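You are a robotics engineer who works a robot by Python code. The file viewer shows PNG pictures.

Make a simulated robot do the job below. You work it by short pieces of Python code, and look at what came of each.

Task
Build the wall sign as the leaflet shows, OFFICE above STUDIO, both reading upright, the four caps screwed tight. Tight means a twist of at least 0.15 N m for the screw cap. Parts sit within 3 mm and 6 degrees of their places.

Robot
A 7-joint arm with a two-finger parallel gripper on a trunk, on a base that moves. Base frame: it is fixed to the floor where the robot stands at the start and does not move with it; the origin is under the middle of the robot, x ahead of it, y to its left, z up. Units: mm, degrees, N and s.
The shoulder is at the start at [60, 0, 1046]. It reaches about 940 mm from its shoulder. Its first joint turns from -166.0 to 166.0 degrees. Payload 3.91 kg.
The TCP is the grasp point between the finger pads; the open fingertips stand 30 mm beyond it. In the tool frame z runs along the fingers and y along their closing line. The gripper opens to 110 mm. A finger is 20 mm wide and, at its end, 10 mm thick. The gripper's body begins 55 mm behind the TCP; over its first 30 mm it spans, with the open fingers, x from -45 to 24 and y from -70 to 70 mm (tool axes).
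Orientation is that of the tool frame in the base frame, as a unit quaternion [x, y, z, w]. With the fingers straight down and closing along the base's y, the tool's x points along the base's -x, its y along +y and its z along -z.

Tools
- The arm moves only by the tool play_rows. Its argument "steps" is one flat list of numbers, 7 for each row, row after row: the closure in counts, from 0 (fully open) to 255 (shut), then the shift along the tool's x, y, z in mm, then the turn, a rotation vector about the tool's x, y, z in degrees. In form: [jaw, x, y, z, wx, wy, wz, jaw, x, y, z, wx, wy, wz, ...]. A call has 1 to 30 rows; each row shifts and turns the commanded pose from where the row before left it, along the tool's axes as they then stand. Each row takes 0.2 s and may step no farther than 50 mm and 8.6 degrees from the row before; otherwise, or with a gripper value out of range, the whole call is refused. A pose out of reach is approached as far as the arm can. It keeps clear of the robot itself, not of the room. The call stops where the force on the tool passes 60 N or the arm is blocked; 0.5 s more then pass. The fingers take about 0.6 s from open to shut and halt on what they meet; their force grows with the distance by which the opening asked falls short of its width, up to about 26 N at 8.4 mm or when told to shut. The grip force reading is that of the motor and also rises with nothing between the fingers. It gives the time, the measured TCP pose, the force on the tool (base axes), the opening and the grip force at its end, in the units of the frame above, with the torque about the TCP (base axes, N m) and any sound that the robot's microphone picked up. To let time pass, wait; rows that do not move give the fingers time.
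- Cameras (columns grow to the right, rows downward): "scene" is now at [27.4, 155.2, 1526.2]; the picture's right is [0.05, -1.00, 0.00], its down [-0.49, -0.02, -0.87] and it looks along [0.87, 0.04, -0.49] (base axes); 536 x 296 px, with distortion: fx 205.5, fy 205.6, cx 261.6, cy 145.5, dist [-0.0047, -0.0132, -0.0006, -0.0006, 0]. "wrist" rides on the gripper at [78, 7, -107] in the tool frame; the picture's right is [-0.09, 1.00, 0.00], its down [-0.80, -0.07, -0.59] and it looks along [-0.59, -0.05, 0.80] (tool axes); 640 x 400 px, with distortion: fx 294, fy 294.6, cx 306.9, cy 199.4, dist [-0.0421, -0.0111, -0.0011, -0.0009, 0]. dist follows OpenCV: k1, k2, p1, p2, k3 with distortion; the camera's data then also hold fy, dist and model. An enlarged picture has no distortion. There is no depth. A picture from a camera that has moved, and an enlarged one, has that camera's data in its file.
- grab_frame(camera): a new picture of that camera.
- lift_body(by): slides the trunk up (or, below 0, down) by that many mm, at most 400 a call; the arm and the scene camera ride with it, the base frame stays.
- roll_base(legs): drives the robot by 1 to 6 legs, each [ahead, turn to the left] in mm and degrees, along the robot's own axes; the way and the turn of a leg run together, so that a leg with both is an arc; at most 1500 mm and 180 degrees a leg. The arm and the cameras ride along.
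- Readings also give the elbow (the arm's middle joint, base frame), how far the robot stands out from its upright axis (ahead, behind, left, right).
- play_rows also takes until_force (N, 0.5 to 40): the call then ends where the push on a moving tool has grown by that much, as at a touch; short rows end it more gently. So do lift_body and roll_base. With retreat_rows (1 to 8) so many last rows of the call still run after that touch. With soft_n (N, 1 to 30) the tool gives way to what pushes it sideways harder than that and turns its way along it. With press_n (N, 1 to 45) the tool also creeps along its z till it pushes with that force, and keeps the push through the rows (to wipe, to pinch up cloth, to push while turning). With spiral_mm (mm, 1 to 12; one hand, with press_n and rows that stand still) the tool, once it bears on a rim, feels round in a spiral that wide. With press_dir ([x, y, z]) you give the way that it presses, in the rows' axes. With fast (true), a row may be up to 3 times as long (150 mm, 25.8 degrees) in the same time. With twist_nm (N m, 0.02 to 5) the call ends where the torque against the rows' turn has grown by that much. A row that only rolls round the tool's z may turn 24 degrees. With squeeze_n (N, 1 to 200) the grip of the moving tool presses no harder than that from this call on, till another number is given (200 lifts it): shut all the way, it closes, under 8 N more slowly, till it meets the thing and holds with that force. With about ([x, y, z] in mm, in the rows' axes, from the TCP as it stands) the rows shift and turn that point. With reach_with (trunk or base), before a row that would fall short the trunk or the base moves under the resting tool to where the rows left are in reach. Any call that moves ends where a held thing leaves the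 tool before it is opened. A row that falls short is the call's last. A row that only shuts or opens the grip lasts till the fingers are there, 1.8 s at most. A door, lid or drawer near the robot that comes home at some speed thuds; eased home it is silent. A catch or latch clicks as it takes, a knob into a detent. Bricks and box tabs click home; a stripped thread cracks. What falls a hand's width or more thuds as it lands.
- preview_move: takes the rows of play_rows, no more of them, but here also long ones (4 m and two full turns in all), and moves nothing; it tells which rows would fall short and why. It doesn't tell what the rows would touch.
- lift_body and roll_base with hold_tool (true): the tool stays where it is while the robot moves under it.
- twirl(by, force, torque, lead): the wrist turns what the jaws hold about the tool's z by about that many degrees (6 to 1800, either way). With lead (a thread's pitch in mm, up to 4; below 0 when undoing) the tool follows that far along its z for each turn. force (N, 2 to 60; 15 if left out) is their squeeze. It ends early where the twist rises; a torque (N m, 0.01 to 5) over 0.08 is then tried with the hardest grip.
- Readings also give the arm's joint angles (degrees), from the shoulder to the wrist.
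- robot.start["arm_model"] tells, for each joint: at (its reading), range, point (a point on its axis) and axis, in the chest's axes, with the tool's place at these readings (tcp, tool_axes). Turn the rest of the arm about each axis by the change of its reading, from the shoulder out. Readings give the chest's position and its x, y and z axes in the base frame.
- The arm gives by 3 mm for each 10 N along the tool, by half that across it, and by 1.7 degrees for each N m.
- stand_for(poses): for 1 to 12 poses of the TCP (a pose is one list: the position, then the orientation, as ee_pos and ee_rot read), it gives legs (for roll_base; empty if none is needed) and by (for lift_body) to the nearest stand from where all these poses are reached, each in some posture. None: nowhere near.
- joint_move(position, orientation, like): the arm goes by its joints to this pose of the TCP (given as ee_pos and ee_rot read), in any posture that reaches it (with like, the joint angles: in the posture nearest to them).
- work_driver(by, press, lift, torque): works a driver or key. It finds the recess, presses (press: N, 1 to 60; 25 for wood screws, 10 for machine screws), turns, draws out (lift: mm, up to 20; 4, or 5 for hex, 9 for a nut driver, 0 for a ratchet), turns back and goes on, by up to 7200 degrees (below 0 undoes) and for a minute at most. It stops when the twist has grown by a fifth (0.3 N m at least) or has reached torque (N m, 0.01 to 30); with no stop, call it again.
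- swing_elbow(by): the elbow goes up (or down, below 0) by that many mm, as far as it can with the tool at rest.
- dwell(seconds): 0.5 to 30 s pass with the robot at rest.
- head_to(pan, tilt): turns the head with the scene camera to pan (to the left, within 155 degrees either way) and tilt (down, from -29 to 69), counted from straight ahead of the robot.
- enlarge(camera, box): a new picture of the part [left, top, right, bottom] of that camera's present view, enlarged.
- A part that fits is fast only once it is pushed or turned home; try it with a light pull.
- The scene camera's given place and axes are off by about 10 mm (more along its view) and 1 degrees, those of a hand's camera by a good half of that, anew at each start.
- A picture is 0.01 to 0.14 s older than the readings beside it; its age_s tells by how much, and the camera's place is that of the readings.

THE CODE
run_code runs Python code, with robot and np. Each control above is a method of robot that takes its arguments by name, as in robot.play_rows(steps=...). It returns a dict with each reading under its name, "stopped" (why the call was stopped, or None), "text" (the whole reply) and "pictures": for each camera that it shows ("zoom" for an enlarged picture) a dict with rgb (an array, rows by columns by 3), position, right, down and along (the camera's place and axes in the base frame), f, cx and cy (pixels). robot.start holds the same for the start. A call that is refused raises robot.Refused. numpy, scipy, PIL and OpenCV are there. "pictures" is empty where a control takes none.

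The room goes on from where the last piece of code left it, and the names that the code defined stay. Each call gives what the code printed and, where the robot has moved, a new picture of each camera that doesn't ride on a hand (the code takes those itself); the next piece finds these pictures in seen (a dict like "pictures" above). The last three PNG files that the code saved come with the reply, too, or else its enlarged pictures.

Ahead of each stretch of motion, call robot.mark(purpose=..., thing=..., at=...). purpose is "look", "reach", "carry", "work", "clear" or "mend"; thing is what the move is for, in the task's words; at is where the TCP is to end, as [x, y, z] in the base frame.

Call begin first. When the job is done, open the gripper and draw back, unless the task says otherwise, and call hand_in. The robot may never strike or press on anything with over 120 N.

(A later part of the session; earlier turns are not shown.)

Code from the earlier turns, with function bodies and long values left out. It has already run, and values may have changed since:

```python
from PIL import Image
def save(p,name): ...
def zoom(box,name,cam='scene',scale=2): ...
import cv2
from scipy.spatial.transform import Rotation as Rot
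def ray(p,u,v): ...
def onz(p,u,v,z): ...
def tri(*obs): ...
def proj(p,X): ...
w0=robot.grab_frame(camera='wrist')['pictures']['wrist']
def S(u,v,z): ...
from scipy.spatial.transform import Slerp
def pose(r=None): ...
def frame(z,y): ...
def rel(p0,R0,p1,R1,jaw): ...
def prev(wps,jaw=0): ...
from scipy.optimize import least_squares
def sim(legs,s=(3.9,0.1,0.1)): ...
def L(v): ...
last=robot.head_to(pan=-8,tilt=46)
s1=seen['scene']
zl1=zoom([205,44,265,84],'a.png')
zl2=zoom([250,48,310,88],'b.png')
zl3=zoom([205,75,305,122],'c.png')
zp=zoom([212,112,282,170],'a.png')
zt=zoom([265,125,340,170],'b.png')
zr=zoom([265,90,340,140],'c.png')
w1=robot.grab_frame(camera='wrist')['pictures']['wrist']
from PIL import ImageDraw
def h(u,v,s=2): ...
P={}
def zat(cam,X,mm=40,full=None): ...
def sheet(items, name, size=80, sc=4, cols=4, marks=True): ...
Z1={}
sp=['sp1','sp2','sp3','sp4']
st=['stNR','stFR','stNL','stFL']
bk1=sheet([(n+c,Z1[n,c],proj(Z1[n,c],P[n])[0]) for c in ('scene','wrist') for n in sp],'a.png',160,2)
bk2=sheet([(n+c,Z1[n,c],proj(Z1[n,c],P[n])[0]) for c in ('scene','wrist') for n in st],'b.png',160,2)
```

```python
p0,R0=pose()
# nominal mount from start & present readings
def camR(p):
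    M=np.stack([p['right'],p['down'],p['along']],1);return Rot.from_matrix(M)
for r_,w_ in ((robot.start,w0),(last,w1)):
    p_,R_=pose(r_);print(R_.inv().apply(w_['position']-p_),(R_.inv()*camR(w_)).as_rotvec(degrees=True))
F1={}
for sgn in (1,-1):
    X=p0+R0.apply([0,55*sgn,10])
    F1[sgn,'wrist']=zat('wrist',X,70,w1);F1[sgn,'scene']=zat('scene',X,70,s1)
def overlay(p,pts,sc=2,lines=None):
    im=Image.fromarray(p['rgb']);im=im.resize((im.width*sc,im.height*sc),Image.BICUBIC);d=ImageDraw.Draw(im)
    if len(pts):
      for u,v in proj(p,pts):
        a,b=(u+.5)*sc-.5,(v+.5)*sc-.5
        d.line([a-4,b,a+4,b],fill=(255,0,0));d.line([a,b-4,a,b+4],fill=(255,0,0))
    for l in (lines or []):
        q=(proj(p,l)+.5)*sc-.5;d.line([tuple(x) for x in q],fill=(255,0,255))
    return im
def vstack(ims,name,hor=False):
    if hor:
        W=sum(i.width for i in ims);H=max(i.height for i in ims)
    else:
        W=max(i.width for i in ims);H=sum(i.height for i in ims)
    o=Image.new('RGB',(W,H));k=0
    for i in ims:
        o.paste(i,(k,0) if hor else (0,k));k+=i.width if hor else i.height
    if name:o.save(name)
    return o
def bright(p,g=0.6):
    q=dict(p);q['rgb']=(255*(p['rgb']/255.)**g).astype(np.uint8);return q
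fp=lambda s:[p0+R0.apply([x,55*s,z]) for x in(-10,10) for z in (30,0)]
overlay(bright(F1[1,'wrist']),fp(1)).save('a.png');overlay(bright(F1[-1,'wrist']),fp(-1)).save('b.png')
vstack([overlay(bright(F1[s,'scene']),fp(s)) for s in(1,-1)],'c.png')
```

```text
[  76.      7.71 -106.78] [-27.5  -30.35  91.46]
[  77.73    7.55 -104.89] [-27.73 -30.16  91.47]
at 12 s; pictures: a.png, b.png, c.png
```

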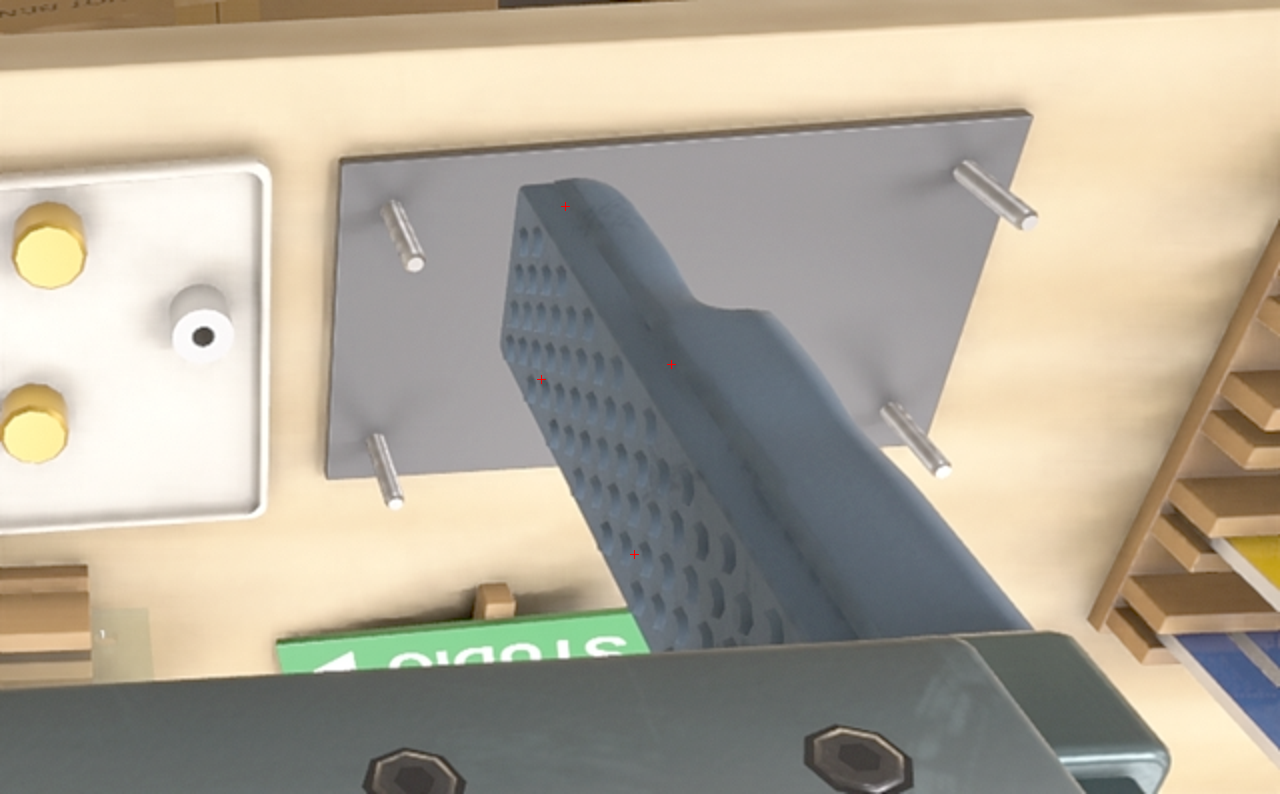

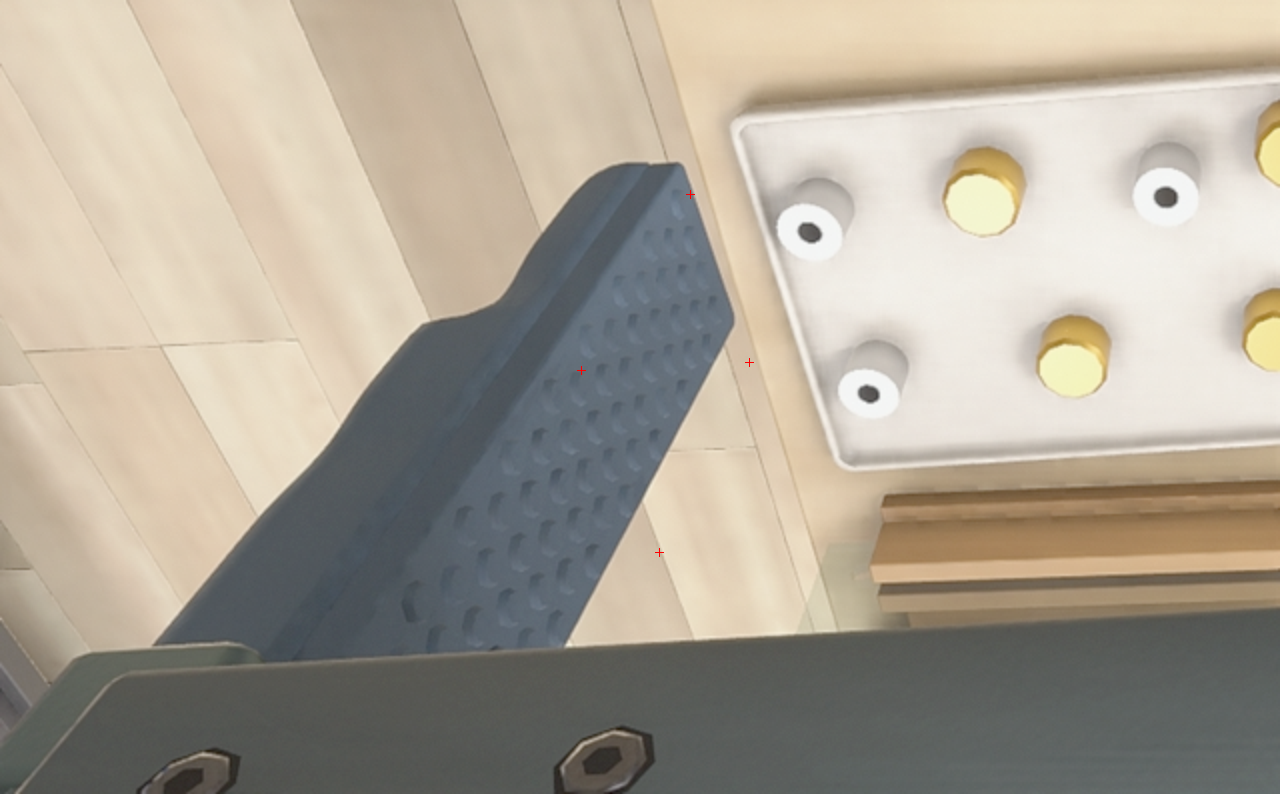

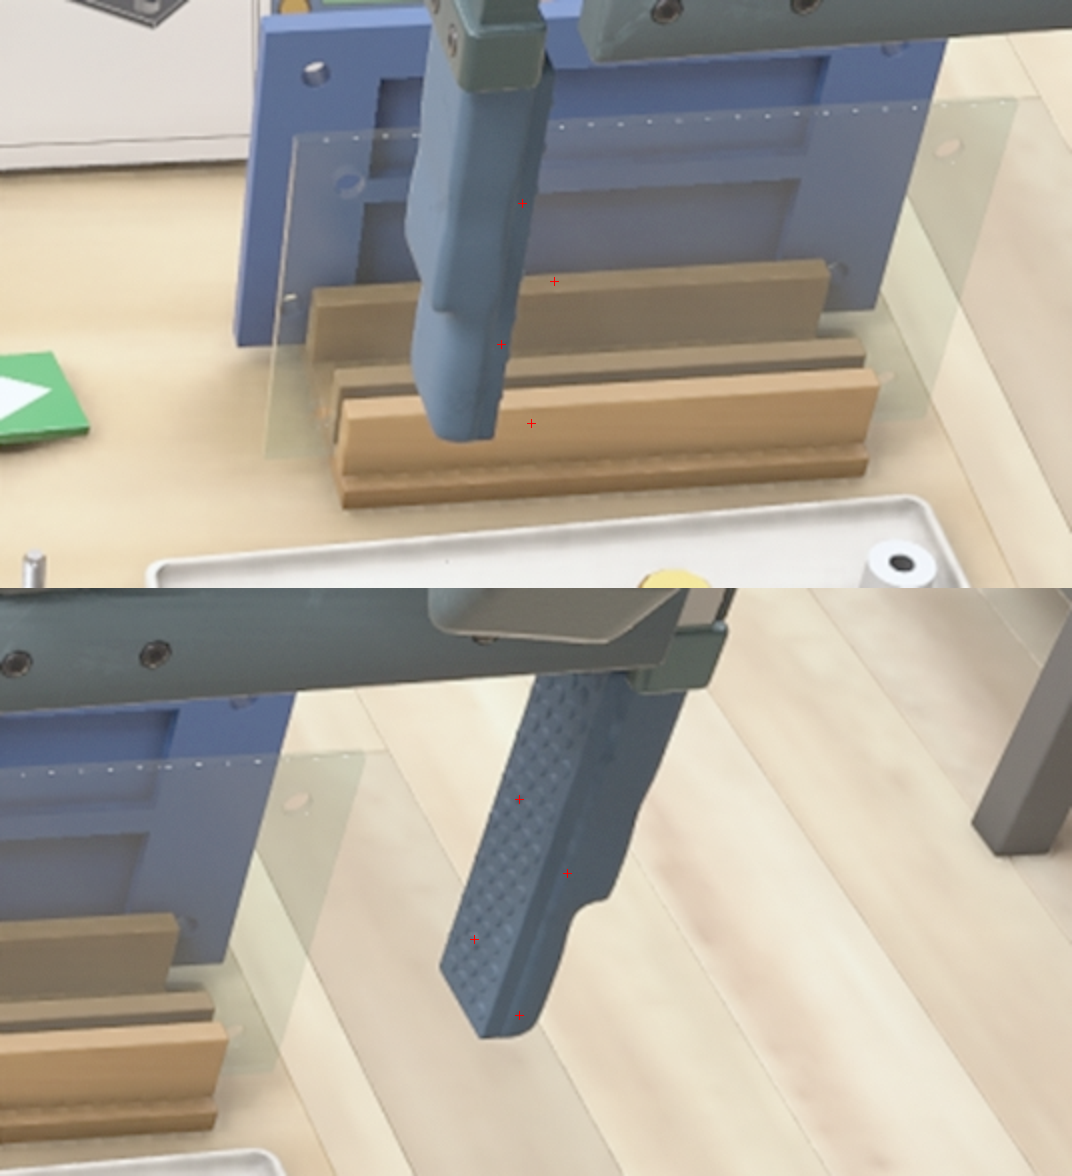

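```python
from scipy import ndimage as ndi
def blob(p,u,v,tol=22,win=70):
    im=ndi.gaussian_filter(p['rgb'].astype(float),(0.7,0.7,0))
    ui,vi=int(round(u)),int(round(v))
    c=np.median(im[vi-1:vi+2,ui-1:ui+2].reshape(-1,3),0)
    m=np.abs(im-c).max(2)<tol
    yy,xx=np.mgrid[:m.shape[0],:m.shape[1]]
    m&=(xx-u)**2+(yy-v)**2<win**2
    lab,_=ndi.label(m);m=ndi.binary_fill_holes(lab==lab[vi,ui])
    k=max(1,int(np.sqrt(m.sum())/6))
    m2=ndi.binary_opening(m,cv2.getStructuringElement(cv2.MORPH_ELLIPSE,(2*k+1,2*k+1)))
    if m2.sum()>0:
        lab,_=ndi.label(m2)
        if lab[vi,ui]: m=lab==lab[vi,ui]
    return p,xx[m].mean(),yy[m].mean()
def nrm(p,u,v):
    o,d=ray(p,u,v);M=np.stack([p['right'],p['down'],p['along']],1);c=np.linalg.solve(M,d);return c[:2]/c[2]
VIEWS=[];OBS=[]
def newview():
    w=robot.grab_frame(camera='wrist')['pictures']['wrist'];s=robot.grab_frame(camera='scene')['pictures']['scene']
    w['cam']='wrist';s['cam']='scene';i=len(VIEWS);w['view']=i;s['view']=i
    p,R=pose();VIEWS.append(dict(p=p,R=R,wrist=w,scene=s,gap=last['finger_gap'],q=np.array(last['joint angles']),chest=np.array(last['chest position']),chestR=np.array(last['chest axes'])));return i
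def addobs(name,o,sd=None):
    p,u,v=o
    OBS[:]=[x for x in OBS if not(x[0]==p['view'] and x[1]==p['cam'] and x[2]==name)]
    OBS.append((p['view'],p['cam'],name,nrm(p,u,v),(sd or 0.7)/p['f']))
v=newview()
for k,p in list(Z1.items())+list(F1.items()):p['view']=0
its=[]
for n,a,b in zip(sp,[(148,148),(465,152),(780,157),(1102,156)],[(140,464),(446,462),(756,480),(1077,475)]):
    for q in(a,b):
        o=blob(*bk1(*q),tol=90);addobs(n,o);its.append((n,o[0],o[1:]))
for n,a,b in zip(st,[(153,148),(475,145.5),(793.5,145),(1118,146)],[(140,458),(480,471),(801,460),(1129,472)]):
    o=bk2(*a);addobs(n,o);its.append((n,o[0],o[1:]))
    o=blob(*bk2(*b));addobs(n,o);its.append((n,o[0],o[1:]))
sheet(its,'a.png',64,4)
addobs('f++',(F1[1,'wrist'],*h(519,185)),1.5);addobs('f-+',(F1[1,'wrist'],*h(501,352)),1.5)
addobs('f+-',(F1[-1,'wrist'],*h(682,162)),1.5);addobs('f--',(F1[-1,'wrist'],*h(735,322)),1.5)
addobs('f++',(F1[1,'scene'],*h(495,439)),1);addobs('f+-',(F1[-1,'scene'],*h(481,451)),1);addobs('f--',(F1[-1,'scene'],*h(440,379)),1)
zp['cam']='scene';zp['view']=0
for n,q in dict(bNR=(787,507),bFR=(744,306),bNL=(290,553),bFL=(289,345)).items(): addobs(n,(zp,*h(*q)),0.8)
for n,q in dict(bNR=(341,164),bFR=(326,478),bNL=(1032,115)).items(): addobs(n,(F1[1,'wrist'],*h(*q)),0.7)
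cp=['c1','c2','c3','c4']
bk3=sheet([(n+c,Z1[n,c],proj(Z1[n,c],P[n])[0]) for c in ('scene','wrist') for n in cp],'b.png',160,2)
```

```text
at 12 s; pictures: a.png, b.png
```

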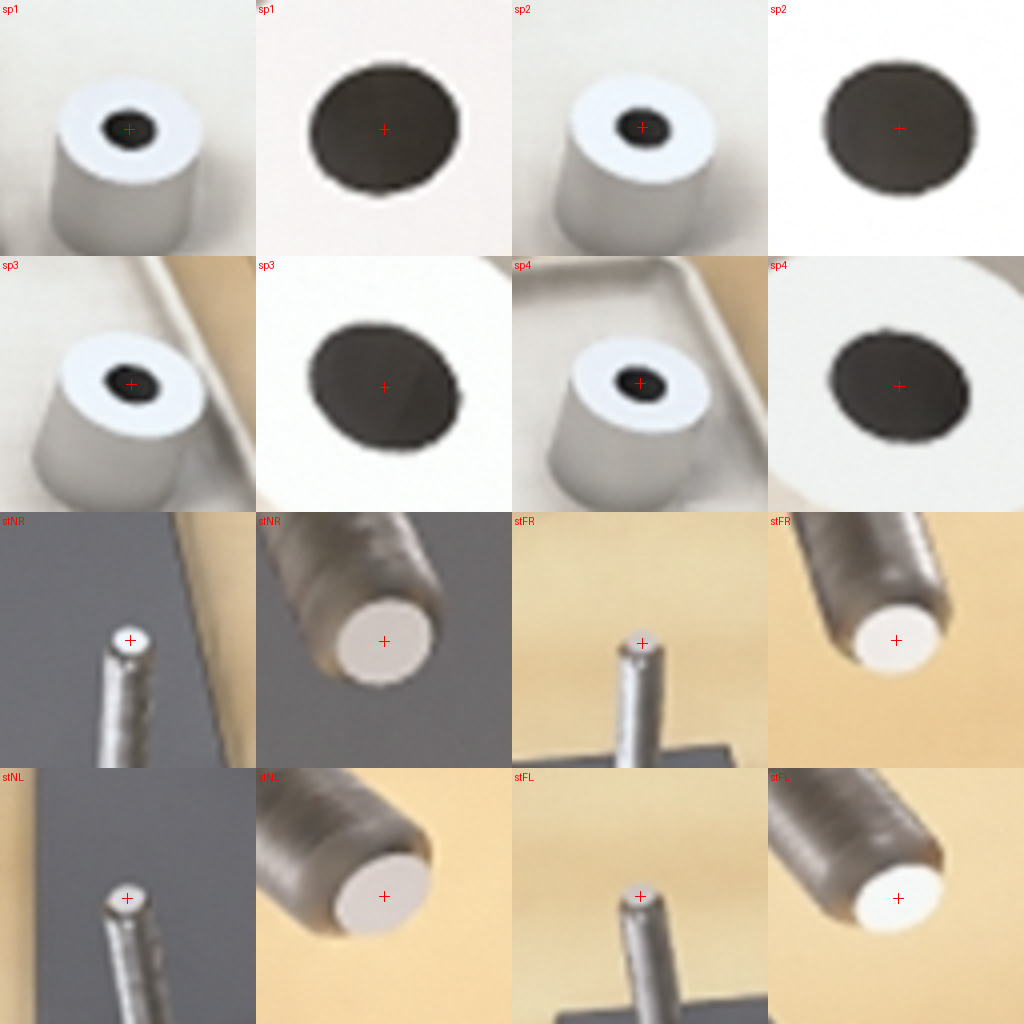

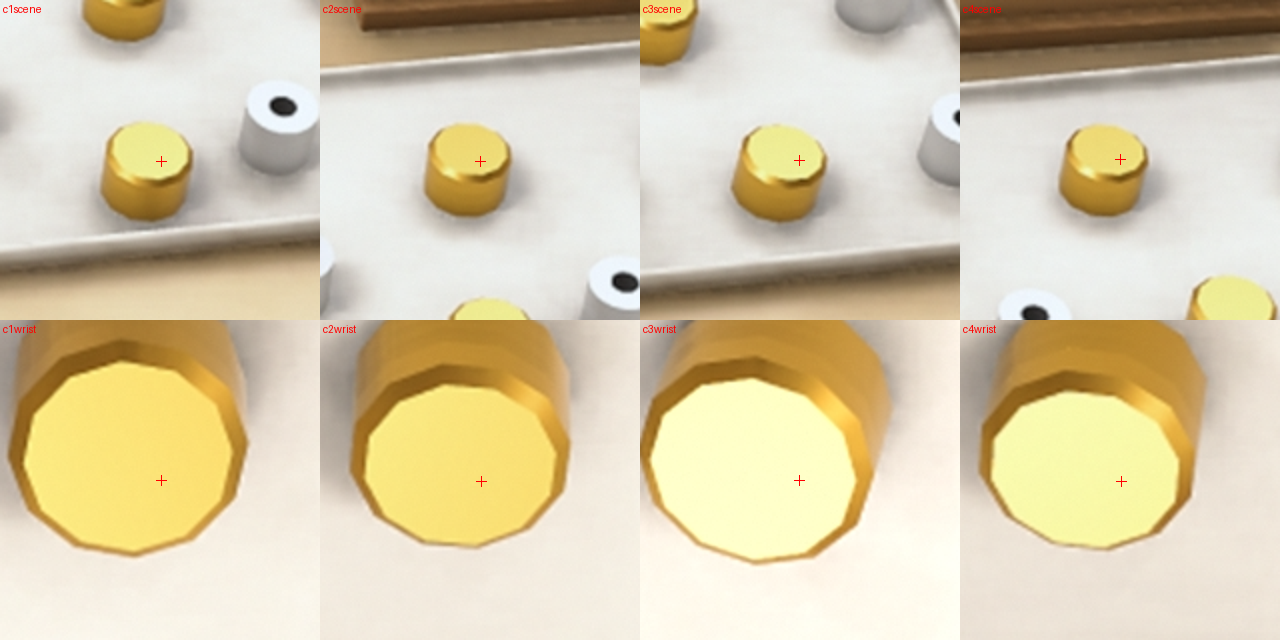

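```python
for n,a,b in zip(cp,[(148,148),(468,148),(782,149),(1106,148)],[(128,456),(460,464),(752,468),(1085,468)]):
    addobs(n,blob(*bk3(*a),tol=22));addobs(n,blob(*bk3(*b),tol=22),1.0)
P['bFL']=P['bNL']+P['bFR']-P['bNR']
TN=np.array([78,7,-107.]);RN=Rot.from_rotvec([-27.6,-30.25,91.46],degrees=True)
GROUPS=[sp,st,cp,['bNR','bFR','bNL','bFL']]
RECTS=[st,['bNR','bFR','bNL','bFL']]
EXTRA=[]
CAL={}
rv=lambda v:Rot.from_rotvec(v,degrees=True)
def BA(verbose=True):
    names=sorted({o[2] for o in OBS if o[2][:2] not in('f+','f-')});nv=len(VIEWS)
    cR=[(camR(V['wrist']),camR(V['scene'])) for V in VIEWS]
    def unpack(x):
        c=dict(tw=TN+x[0:3],Rw=RN*rv(x[3:6]),ts=x[6:9],Rs=rv(x[9:12]),tn=TN+x[12:15],Rn=RN*rv(x[15:18]),fw=10+x[18],fz=30+x[19],kw=1+x[20]/100,ks=1+x[21]/100)
        k=22;c['tool']=[];c['wrist']=[];c['scene']=[]
        for i,V in enumerate(VIEWS):
            p=V['p']+x[k:k+3];R=V['R']*rv(x[k+3:k+6]);c['tool'].append((p,R))
            c['wrist'].append((p+R.apply(c['tw']),(R*c['Rw']).as_matrix()))
            c['scene'].append((V['scene']['position']+cR[i][1].apply(c['ts'])+x[k+6:k+9],(cR[i][1]*c['Rs']*rv(x[k+9:k+12])).as_matrix()));k+=12
        c['P']={n:P[n]+x[k+3*j:k+3*j+3] for j,n in enumerate(names)}
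        return c
    def res(x,det=False):
        c=unpack(x);r=[x[0:3]/4,x[3:6]/.6,x[6:9]/10,x[9:12]/1,x[12:15]/.3,x[15:18]/.2,[x[18]/.5,x[19]/.7,x[20]/.2,x[21]/.2]];k=22
        for i,V in enumerate(VIEWS):
            p,R=c['tool'][i]
            r+=[x[k:k+3]/.6,x[k+3:k+6]/.12,x[k+6:k+9]/.2,x[k+9:k+12]/.03,(p+R.apply(c['tn'])-V['wrist']['position'])/.6,((R*c['Rn']).inv()*cR[i][0]).as_rotvec(degrees=True)/.12];k+=12
        D=[]
        for vi,cam,n,xy,sd in OBS:
            if n[:2] in('f+','f-'):
                p,R=c['tool'][vi];X=p+R.apply([c['fw']*(1 if n[1]=='+' else -1),VIEWS[vi]['gap']/2*(1 if n[2]=='+' else -1),c['fz']])
            else:X=c['P'][n]
            o,M=c[cam][vi];q=(X-o)@M;e=(q[:2]/q[2]*(c['kw'] if cam=='wrist' else c['ks'])-xy);r.append(e/sd);D.append((vi,cam,n,e/sd,e*q[2]))
        for g in GROUPS:
            z=np.array([c['P'][n][2] for n in g if n in c['P']]);r.append((z-z.mean())/.05)
        for g in RECTS:
            a,b,d,e=[c['P'][n] for n in g];r.append((a+e-b-d)/.05);r.append([(np.linalg.norm(a-e)-np.linalg.norm(b-d))/.05])
        for f in EXTRA:r.append(np.atleast_1d(f(c)))
        return D if det else np.concatenate(r)
    so=least_squares(res,np.zeros(22+12*nv+3*len(names)),method='lm',x_scale=1.0) if False else least_squares(res,np.zeros(22+12*nv+3*len(names)),max_nfev=12)
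    c=unpack(so.x);cov=np.sqrt(np.diag(np.linalg.inv(so.jac.T@so.jac)));D=res(so.x,True)
    CAL.clear();CAL.update(c);P.update(c['P'])
    if verbose:
        print('cost',so.cost,len(so.fun)-len(so.x));print('wrist',so.x[:6],'+-',cov[:6]);print('scene',so.x[6:12],'+-',cov[6:12]);print('rest',so.x[12:22])
        for i in range(nv):print('view',i,so.x[22+12*i:34+12*i])
        for j,n in enumerate(names):print(n,P[n],cov[22+12*nv+3*j:][:3])
    for d in D:
        if np.abs(d[3]).max()>2.2:print('big',d)
def cal(p):
    q=dict(p);cam=p['cam'];i=p.get('view')
    if i is not None and i<len(CAL[cam]):o,M=CAL[cam][i]
    elif cam=='scene':
        R=camR(p);o=p['position']+R.apply(CAL['ts']);M=(R*CAL['Rs']).as_matrix()
    else:
        R=camR(p)*CAL['Rn'].inv();t=p['position']-R.apply(CAL['tn'])
        if i is not None:
            V=VIEWS[i];t=(t+V['p'])/2;R=R*Rot.from_rotvec((R.inv()*V['R']).as_rotvec()/2)
        o=t+R.apply(CAL['tw']);M=(R*CAL['Rw']).as_matrix()
    k=CAL['kw'] if cam=='wrist' else CAL['ks']
    q.update(position=o,right=M[:,0],down=M[:,1],along=M[:,2],f=p['f']*k)
    if 'fy' in p:q['fy']=p['fy']*k
    return q
BA()
```

```text
cost 8.011867672751972 58
wrist [-1.27  4.11 -3.96  0.17 -0.06 -0.5 ] +- [0.67 0.65 0.88 0.23 0.2  0.12]
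scene [ 1.18 -0.16  2.16  0.13  0.53 -0.65] +- [1.94 2.17 2.82 0.22 0.2  0.15]
rest [-0.04  0.06  0.23  0.01  0.09  0.03 -0.35  0.11  0.03 -0.01]
view 0 [ 0.27 -0.09 -0.92 -0.   -0.03  0.01 -0.   -0.   -0.    0.    0.   -0.  ]
bFL [979.55 -25.68 887.06] [2.34 2.5  2.8 ]
bFR [796.71 -63.28 887.06] [1.39 2.52 2.8 ]
bNL [957.83  79.95 887.06] [2.12 1.87 2.8 ]
bNR [774.99  42.35 887.06] [1.13 1.83 2.8 ]
c1 [696.88   9.89 900.35] [0.9  1.89 2.75]
c2 [700.3  -50.66 900.35] [1.05 2.3  2.75]
c3 [613.43 -15.79 900.35] [1.01 2.08 2.75]
c4 [640.79 -67.81 900.35] [1.08 2.44 2.75]
sp1 [744.37  -8.43 902.39] [1.06 1.99 2.72]
sp2 [663.83  -5.71 902.39] [0.9  1.98 2.72]
sp3 [567.01 -29.27 902.39] [1.19 2.19 2.72]
sp4 [581.66 -82.59 902.39] [1.25 2.57 2.72]
stFL [962.4  -14.06 922.45] [2.11 2.1  2.45]
stFR [807.89 -45.93 922.45] [1.31 2.14 2.45]
stNL [946.45  63.26 922.45] [1.96 1.71 2.45]
stNR [791.94  31.4  922.45] [1.13 1.69 2.45]
at 12 s; pictures: none, as the robot has not moved
```

```python
TH=np.radians(11.66);EX=np.array([np.sin(TH),-np.cos(TH),0]);EY=np.array([np.cos(TH),np.sin(TH),0]);EZ=np.array([0,0,1.])
MW=np.stack([EX,EY,EZ],1);OW=np.array([649.5,534.1,0]);RW=Rot.from_matrix(MW)
toW=lambda X:(np.array(X,float)-OW)@MW
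frW=lambda X:np.array(X,float)@MW.T+OW
for n in P:print(n,toW(P[n]))
for p in (zt,zr,zp,zl1,zl2,zl3):p['cam']='scene';p['view']=0
def Wz(p,u,v,z,s=2):return toW(onz(cal(p),*h(u,v,s),z))
def T(*o):
    X,e=tri(*[(cal(p),*h(u,v)) for p,u,v in o]);return toW(X),e
w1['cam']='wrist';w1['view']=0
print('tray NR',T((zt,903,403),(F1[-1,'wrist'],735,124)),'FR',T((zt,773,136),(F1[-1,'wrist'],842,466)))
print('tray NL',T((zt,210,476),(F1[1,'wrist'],265,168)),'FL',T((zt,143,191),(F1[1,'wrist'],262,512)))
print('bench corner',T((zt,990,508),(w1,383,238)))
print('bench edge',Wz(zt,0,585,882),Wz(w1,1100,207,882))
print('rack front',Wz(zt,298,144,882),Wz(zt,729,117,882))
print('clear bottom',Wz(zr,266,505,890),Wz(zr,752,475,890),'blue bottom',Wz(zr,246,422,890),Wz(zr,718,394,890))
print('other rack',Wz(zp,60,578,882),Wz(zp,104,230,882))
print('leaflet bottom',Wz(zp,212,52,882),Wz(zr,240,286,882))
print('tcp',toW(pose()[0]))
zo=zoom([140,95,225,175],'a.png');zo['cam']='scene';zo['view']=0
```

```text
sp1 [550.51 -16.74 902.39]
sp2 [531.57 -95.06 902.39]
sp3 [ 535.07 -194.65  902.39]
sp4 [ 590.26 -191.08  902.39]
stNR [521.11  37.9  922.45]
stFR [600.07  37.89 922.45]
stNL [521.13 195.67 922.45]
stFL [600.09 195.66 922.45]
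c1 [522.96 -59.54 900.35]
c2 [582.96 -68.43 900.35]
c3 [ 531.25 -146.46  900.35]
c4 [ 587.73 -130.18  900.35]
bNR [506.96  23.51 887.06]
bFR [614.8   23.44 887.06]
bNL [507.09 210.18 887.06]
bFL [614.93 210.11 887.06]
tray NR (array([ 506.23, -210.48,  891.61]), [0.12, 0.12]) FR (array([ 624.19, -210.07,  892.03]), [0.09, 0.09])
tray NL (array([505.52,   1.92, 889.19]), [0.01, 0.01]) FL (array([621.88,   2.14, 893.36]), [0.09, 0.09])
bench corner (array([ 469.23, -224.34,  884.89]), [0.41, 0.41])
bench edge [478.86  67.55 882.  ] [482.63 276.51 882.  ]
rack front [649.26 -55.82 882.  ] [ 645.11 -204.15  882.  ]
clear bottom [662.51 -36.57 890.  ] [ 657.42 -223.29  890.  ] blue bottom [710.1  -38.06 890.  ] [ 705.14 -225.87  890.  ]
other rack [510.22 294.48 882.  ] [698.74 289.5  882.  ]
leaflet bottom [817.76 246.37 882.  ] [805.13 -54.22 882.  ]
tcp [ 408.75  -58.82 1168.3 ]
a.png 3.66 times; it has an f, cx and cy of its own {'position': array([ 789.2,  547.7, 1497.1]), 'right': array([-1.  , -0.07,  0.  ]), 'down': array([-0.05,  0.72, -0.69]), 'along': array([ 0.05, -0.69, -0.72]), 'f': 752.0, 'cx': 558.0, 'cy': 185.1, 'age_s': 0.115} (294, 536, 3)
at 12 s; pictures: a.png
```

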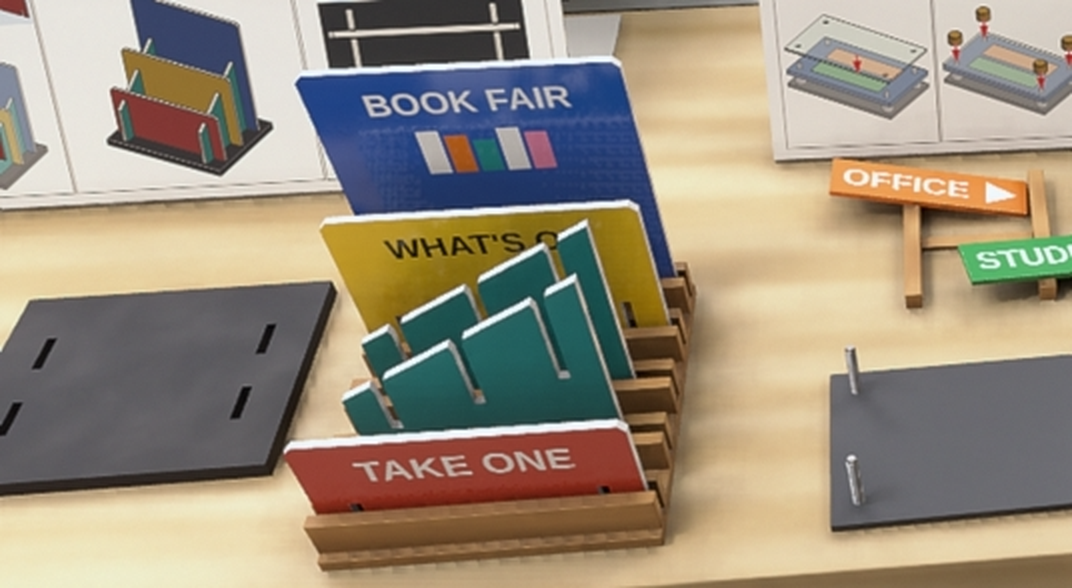

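```python
def Rv(yaw=0):
    a=np.radians(yaw);return frame([0,0,-1],[-np.sin(a),np.cos(a),0])
J=lambda gap:float(np.clip(255*(1-gap/110),0,255))
def poseW(r=None):
    p,R=pose(r);return toW(p),RW.inv()*R
def toolW(i):
    c=cal(VIEWS[i]['wrist']);R=camR(c)*CAL['Rw'].inv();return toW(c['position']-R.apply(CAL['tw'])),RW.inv()*R
CMD=dict(p=toolW(0)[0],R=toolW(0)[1],j=0.)
def plan(wps,v=190,w=38,blend=40,ramp=0.4,start=None):
    s=start or CMD
    ps=[np.array(s['p'],float)];Rs=[s['R']];js=[s['j']]
    for wp in wps:
        ps.append(np.array(wp[0],float));Rs.append(wp[1] if len(wp)>1 and wp[1] is not None else Rs[-1]);js.append(wp[2] if len(wp)>2 else js[-1])
    n=len(ps)-1;N=200;t=np.linspace(0,n,n*N+1);ps=np.array(ps)
    pp=np.stack([np.interp(t,range(n+1),ps[:,k]) for k in range(3)],1)
    Ls=np.linalg.norm(np.diff(ps,axis=0),axis=1)
    for i in range(1,n):
        if min(Ls[i-1],Ls[i])<1e-3:continue
        a=int(N*min(blend/Ls[i-1],.48));b=int(N*min(blend/Ls[i],.48))
        if a<1 or b<1:continue
        u=np.interp(np.arange(a+b+1),[0,a,a+b],[0,.5,1])[:,None]
        pp[i*N-a:i*N+b+1]=(1-u)**2*pp[i*N-a]+2*u*(1-u)*ps[i]+u**2*pp[i*N+b]
    sl=Slerp(range(n+1),Rot.concatenate(Rs));RR=sl(t)
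    dt=np.maximum(np.linalg.norm(np.diff(pp,axis=0),axis=1)/v,np.degrees((RR[:-1].inv()*RR[1:]).magnitude())/w)+1e-9
    S=np.r_[0,np.cumsum(dt)];Tt=S[-1]
    m=max(2,int(np.ceil((Tt+ramp)/.2)));tau=(np.arange(m)+.5)*.2
    vel=np.minimum(1,np.minimum(tau,m*.2-tau)/max(ramp,1e-6));sk=np.cumsum(vel)/vel.sum()*Tt
    tk=np.clip(np.interp(sk,S,t),0,n);tk[-1]=n
    return [(np.array([np.interp(x,t,pp[:,k]) for k in range(3)]),sl(x),float(np.interp(x,range(n+1),js))) for x in tk]
def rows(pl,start=None):
    s=start or CMD;p,R=s['p'],s['R'];out=[]
    for q,Q,j in pl:out+=rel(p,R,q,Q,round(j));p,R=q,Q
    return out
def show(r=None):
    r=r or last;p,R=poseW(r)
    print('t',r['clock'],'pos',p,'err',p-CMD['p'],(R*CMD['R'].inv()).as_rotvec(degrees=True),'F',np.array(r['wrist_force'])@MW,'T',np.array(r['ft_torque'])@MW,'gap',r['finger_gap'],'grip',r['gripper_force'],'stop',r['stopped'])
    ex=[l for l in r['text'].split('\n') if l.split(':')[0] not in robot.start]
    if ex:print('   ',ex)
def run(pl,**kw):
    global last
    for i in range(0,len(pl),30):
        c=pl[i:i+30];last=robot.play_rows(steps=rows(c),**kw);CMD.update(p=c[-1][0],R=c[-1][1],j=c[-1][2])
        if last['stopped']:
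            show();p,R=poseW();CMD.update(p=p,R=R);return False
    show();return True
def go(wps,v=190,w=38,blend=40,ramp=.4,**kw):return run(plan(wps,v,w,blend,ramp),**kw)
def grip(j,n=1,**kw):return run([(CMD['p'],CMD['R'],j)]*n,**kw)
def mark(purpose,thing,at):robot.mark(purpose=purpose,thing=thing,at=[round(float(x),1) for x in frW(at)])
tg=toW(P['sp1'])+[0,0,58]
pl=plan([(tg+[0,0,50],Rv(0),J(34)),(tg,)],blend=60)
print(len(pl),robot.preview_move(steps=rows(pl))['text'])
mark('reach','spacer',tg-[0,0,37]);run(pl)
vi=newview();V=VIEWS[vi];print(toolW(vi)[0]-CMD['p'],V['scene']['position'],V['chest'],V['q'])
overlay(cal(V['wrist']),list(P.values())).save('a.png')
```

```text
9 every row is in reach
t 14.7 pos [548.41 -13.41 959.5 ] err [-2.1   3.32 -0.89] [ 0.14 -0.18 -0.05] F [-0.   -0.51  0.1 ] T [ 0.01 -0.    0.  ] gap 34.2 grip 0.1 stop None
    ["joints allow a turn about the tool's z of: [220.0, -220.0]"]
[-1.85  3.09 -0.44] [ 789.2  547.6 1497.1] [ 651.8  532.7 1045.9] [ 11.7  26.4  12.3 105.9  -6.9  48.2   4. ]
at 15 s; pictures: scene, a.png
```

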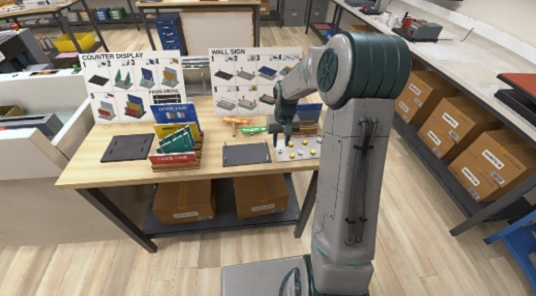

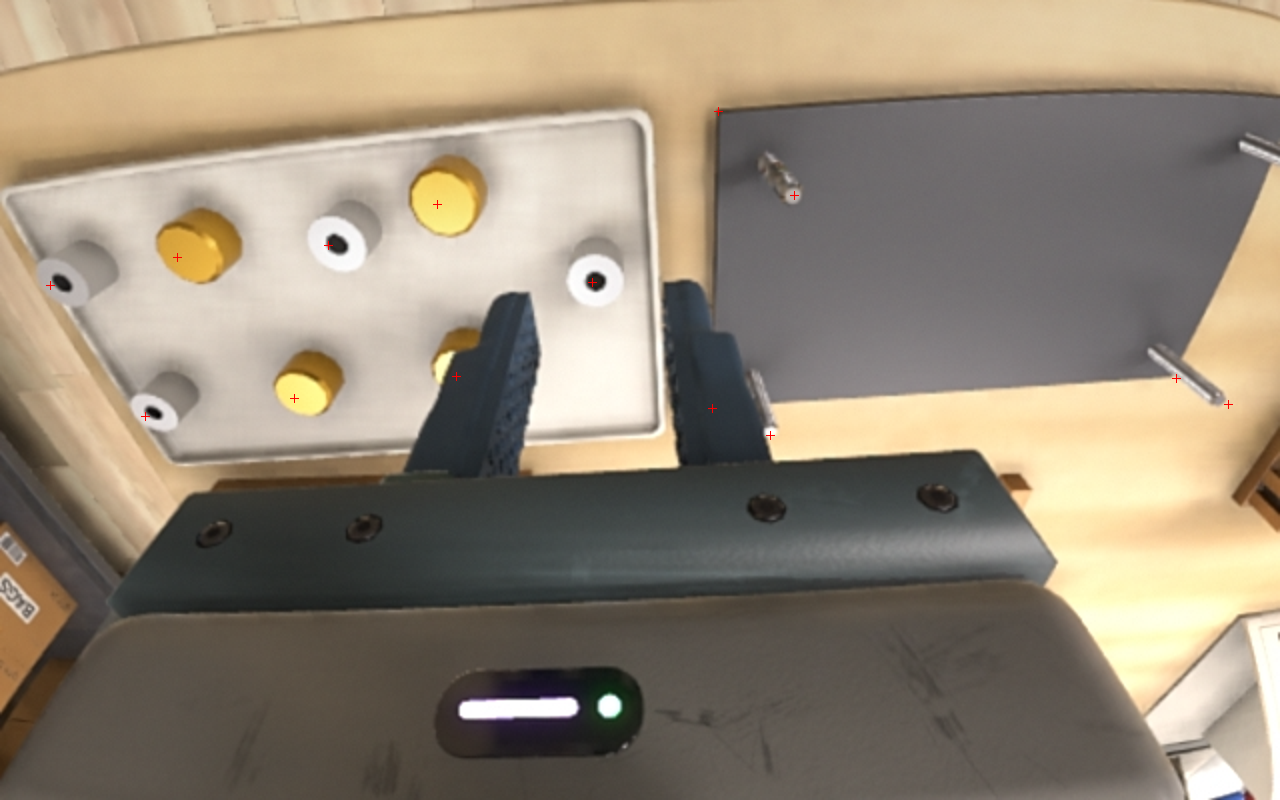

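```python
def zv(vi,cam,X,mm=40):
    p=zat(cam,X,mm,cal(VIEWS[vi][cam]));p['view']=vi;return p
def look(vi,cam,names,name='a.png',mm=50,size=160,sc=2,cols=4):
    its=[]
    for n in names:
        if isinstance(n,str):X=P[n]
        else:n,X=n
        p=zv(vi,cam,X,mm);its.append((n,p,proj(cal(p),X)[0]))
    return sheet(its,name,size,sc,cols)
def fing(vi):
    p,R=toolW(vi);g=VIEWS[vi]['gap']
    return [('f'+a+b,frW(p+R.apply([CAL['fw']*sa,g/2*sb,CAL['fz']]))) for a,sa in(('+',1),('-',-1)) for b,sb in(('+',1),('-',-1))]
bk=look(vi,'wrist',sp+['c1','c3','c4','bNR','stNR','stFR','stFL'])
bf=look(vi,'wrist',fing(vi),'b.png',size=80,sc=4)
bs=look(vi,'scene',['stNR','stFR','stNL','stFL','sp1','sp2']+fing(vi)[:2],'c.png',size=80,sc=4)
```

```text
at 15 s; pictures: a.png, b.png, c.png
```

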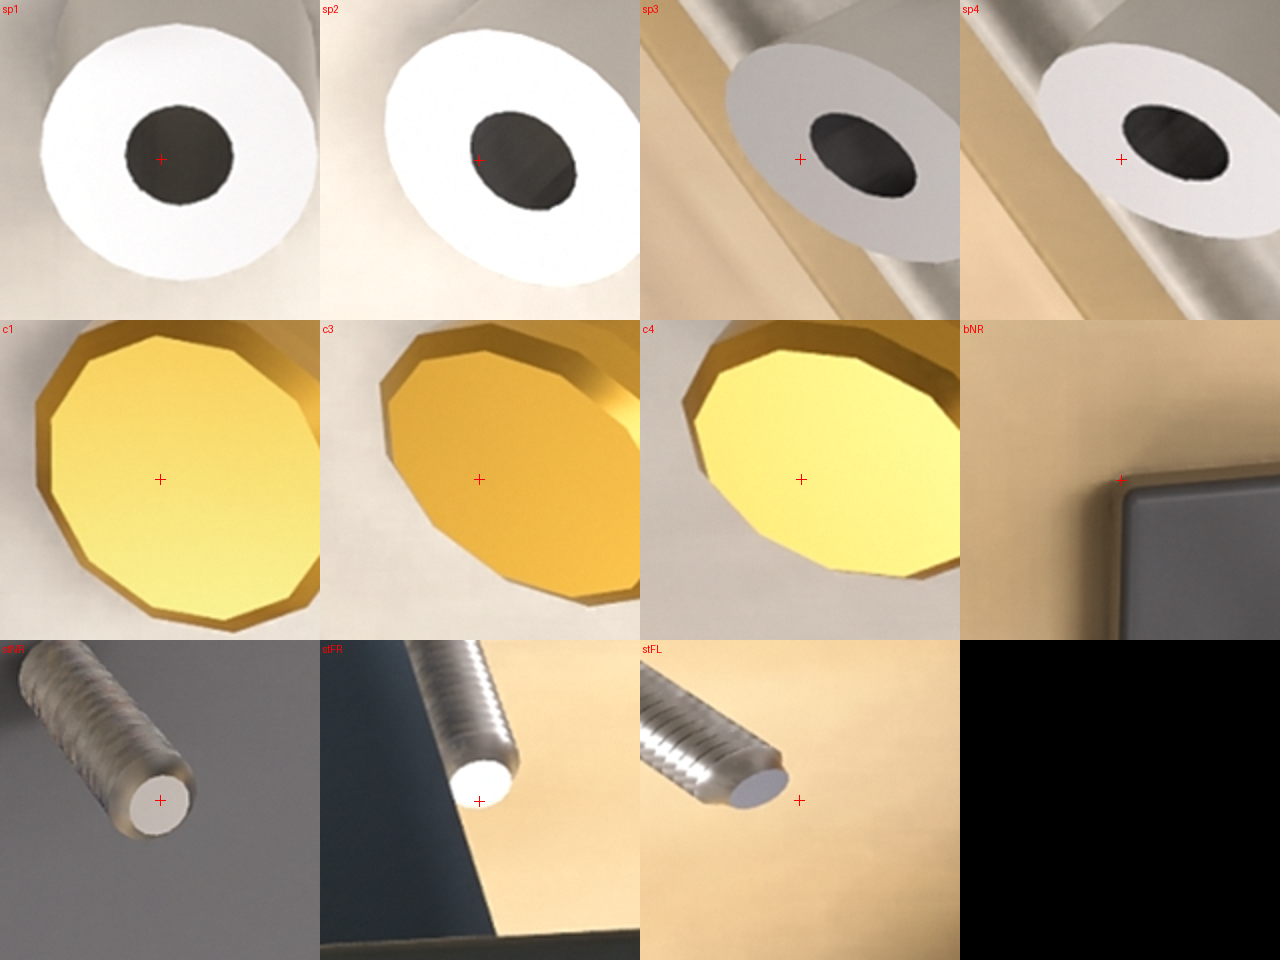

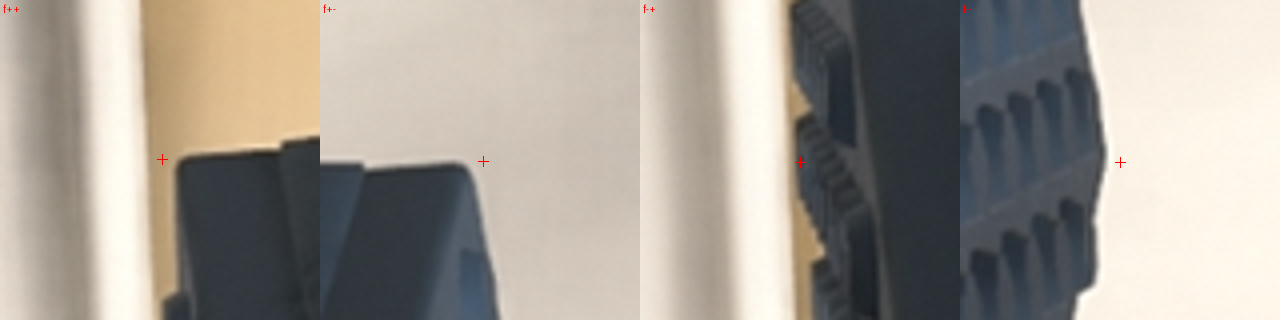

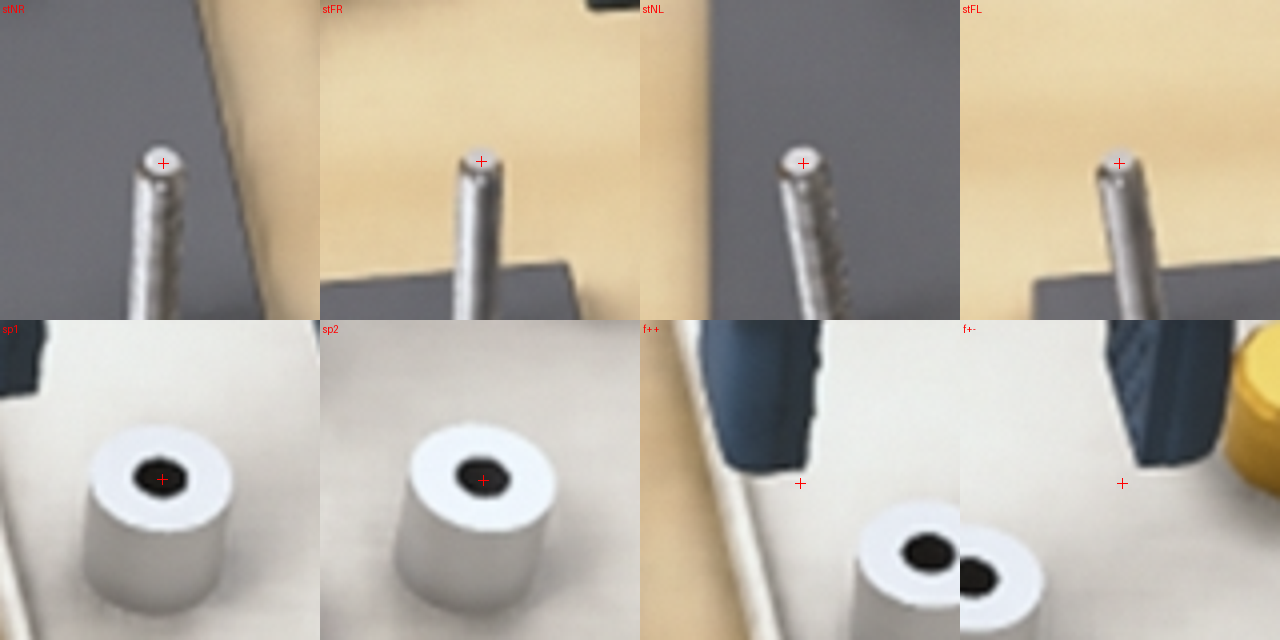

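```python
def blobm(p,u,v,tol=22,win=170):
    im=ndi.gaussian_filter(p['rgb'].astype(float),(0.7,0.7,0))
    ui,vi_=int(round(u)),int(round(v))
    c=np.median(im[vi_-1:vi_+2,ui-1:ui+2].reshape(-1,3),0)
    m=np.abs(im-c).max(2)<tol
    yy,xx=np.mgrid[:m.shape[0],:m.shape[1]]
    m&=(xx-u)**2+(yy-v)**2<win**2
    lab,_=ndi.label(m);m=ndi.binary_fill_holes(lab==lab[vi_,ui])
    k=max(1,min(6,int(np.sqrt(m.sum())/8)))
    m2=ndi.binary_opening(m,cv2.getStructuringElement(cv2.MORPH_ELLIPSE,(2*k+1,2*k+1)))
    lab,_=ndi.label(m2)
    if lab[vi_,ui]: m=lab==lab[vi_,ui]
    return xx[m],yy[m]
def blob(p,u,v,tol=22,win=170):
    xs,ys=blobm(p,u,v,tol,win)
    dz=np.abs(p['right'][2]*(xs-p['cx'])/p['f']+p['down'][2]*(ys-p['cy'])/p['f']+p['along'][2])
    w=dz**-4
    p['area']=(dz**-3).sum()/p['f']**2
    return p,(xs*w).sum()/w.sum(),(ys*w).sum()/w.sum()
def dia(o,z):return 2*np.sqrt(o[0]['area']/np.pi)*abs(cal(o[0])['position'][2]-z)
for V in VIEWS:V['gap']+=0.9
_nv=newview
def newview():
    i=_nv();VIEWS[i]['gap']+=0.9;return i
its=[]
for n,q,tol in [('sp1',(179,155),90),('sp2',(523,160),90),('sp3',(863,155),70),('sp4',(1175,143),90),('c1',(190,478),30),('c3',(525,470),14),('c4',(838,463),22),('stNR',(159,805),20),('stFR',(481,783),30),('stFL',(759,788),12)]:
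    o=blob(*bk(*q),tol=tol);print(n,dia(o,P[n][2]-3));its.append((n,o[0],o[1:]))
    if n!='c3':addobs(n,o,1.0)
sheet(its,'a.png',200,1,cols=5)
for n,q in [('f++',(177,157)),('f+-',(468,161)),('f--',(1106,160))]:addobs(n,bf(*q),1.5)
for n,q in [('stNR',(162,161)),('stFR',(481,160)),('stNL',(802,160)),('stFL',(1118.5,160.5)),('sp1',(160,477)),('sp2',(483,477)),('f++',(806,469)),('f+-',(1138,467))]:addobs(n,bs(*q),.6)
BA()
for n in P:print(n,toW(P[n]))
print(toolW(1)[0])
```

```text
sp1 6.863749569351835
sp2 6.8116916150755245
sp3 6.811275837633105
sp4 6.773587594461071
c1 18.21651219329348
c3 17.670177001704236
c4 18.084111716139983
stNR 3.847149373681799
stFR 3.8029848869236025
stFL 3.5881089306725893
cost 13.992137178650385 104
wrist [-0.84  4.02 -5.19  0.24  0.01 -0.53] +- [0.45 0.33 0.81 0.14 0.11 0.11]
scene [ 0.5  -0.59 -3.61 -0.03  0.45 -0.66] +- [1.51 1.56 1.97 0.12 0.12 0.12]
rest [-0.07 -0.01  0.15 -0.02  0.14  0.01 -0.29  0.17  0.11 -0.03]
view 0 [ 0.3  -0.02 -1.28  0.01 -0.01  0.04  0.02 -0.02  0.03  0.01 -0.   -0.  ]
view 1 [-0.29 -0.28  0.68 -0.03  0.   -0.07 -0.02  0.02 -0.02 -0.01  0.    0.  ]
bFL [983.63 -27.34 882.47] [0.97 1.2  1.32]
bFR [798.42 -65.51 882.46] [0.64 1.05 1.32]
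bNL [961.62  79.46 882.47] [0.93 0.89 1.32]
bNR [776.41  41.29 882.46] [0.54 0.73 1.32]
c1 [697.3    8.45 896.03] [0.43 0.58 1.08]
c2 [700.82 -52.76 896.02] [0.5  0.73 1.08]
c3 [612.87 -17.55 896.02] [0.53 0.72 1.08]
c4 [640.59 -70.2  896.03] [0.55 0.79 1.08]
sp1 [745.45 -10.24 897.75] [0.44 0.59 1.04]
sp2 [663.87  -7.57 897.75] [0.45 0.61 1.04]
sp3 [565.82 -31.41 897.74] [0.6  0.75 1.04]
sp4 [580.72 -85.32 897.74] [0.63 0.85 1.04]
stFL [966.22 -15.77 918.28] [0.75 0.82 1.02]
stFR [809.75 -48.06 918.28] [0.51 0.67 1.02]
stNL [950.08  62.47 918.28] [0.72 0.74 1.02]
stNR [793.6   30.19 918.28] [0.44 0.55 1.02]
sp1 [552.5  -16.04 897.75]
sp2 [533.39 -95.4  897.75]
sp3 [ 536.93 -196.24  897.74]
sp4 [ 592.74 -192.55  897.74]
stNR [522.64  39.28 918.28]
stFR [602.53  39.28 918.28]
stNL [522.64 199.06 918.28]
stFL [602.53 199.06 918.28]
c1 [524.46 -59.42 896.03]
c2 [585.12 -68.35 896.02]
c3 [ 532.86 -147.36  896.02]
c4 [ 590.02 -130.85  896.03]
bNR [508.28  24.69 882.46]
bFR [617.34  24.66 882.46]
bNL [508.34 213.79 882.47]
bFL [617.39 213.76 882.47]
[548.62 -13.75 960.18]
at 15 s; pictures: a.png
```

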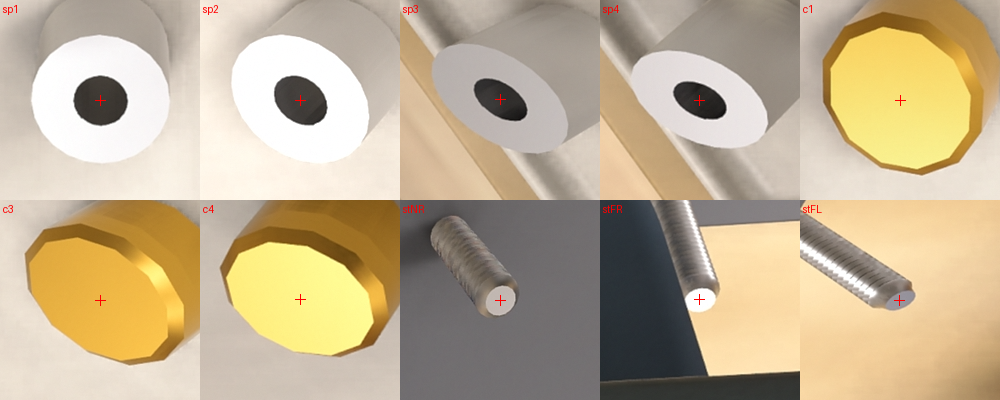

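```python
EXTRA.append(lambda c:[(np.linalg.norm(c['P']['stNR']-c['P']['stNL'])-160)/.15])
def sync(i=None,rot=True):
    p,R=toolW(len(VIEWS)-1 if i is None else i);CMD['p']=p
    if rot:CMD['R']=R
def view():
    global vi,V
    vi=newview();V=VIEWS[vi];p,R=toolW(vi)
    print('view',vi,'tool',p,'err',p-CMD['p'],(R*CMD['R'].inv()).as_rotvec(degrees=True),'scene',V['scene']['position'],'q',V['q']);return vi
sync()
tg=toW(P['sp1'])+[0,0,21.3]
mark('reach','spacer',tg)
go([(tg+[0,0,18],Rv(0),J(30)),(tg,)],v=70,blend=10)
view()
p=zv(vi,'wrist',P['sp1'],60);overlay(cal(p),[P['sp1']]+[x[1] for x in fing(vi)]).save('a.png')
o=blob(p,*proj(cal(p),P['sp1'])[0],tol=90)
X=toW(onz(cal(p),*o[1:],P['sp1'][2]));t,R=toolW(vi);print(X,R.inv().apply(X-t))
```

```text
t 16.1 pos [553.51 -15.89 918.5 ] err [ 1.01  0.15 -0.55] [-0.25 -0.06  0.27] F [1.14 0.07 0.6 ] T [0.   0.02 0.03] gap 31.2 grip 0.2 stop None
    ["joints allow a turn about the tool's z of: [220.0, -220.0]"]
view 2 tool [553.62 -16.83 918.2 ] err [ 1.12 -0.79 -0.84] [-0.24 -0.08  0.16] scene [ 789.2  547.7 1497.1] q [ 10.8  30.9  11.  106.4  -8.5  43.3   4.9]
[551.54 -15.13 897.75] [ 2.1   1.8  20.45]
at 16 s; pictures: scene, a.png
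```

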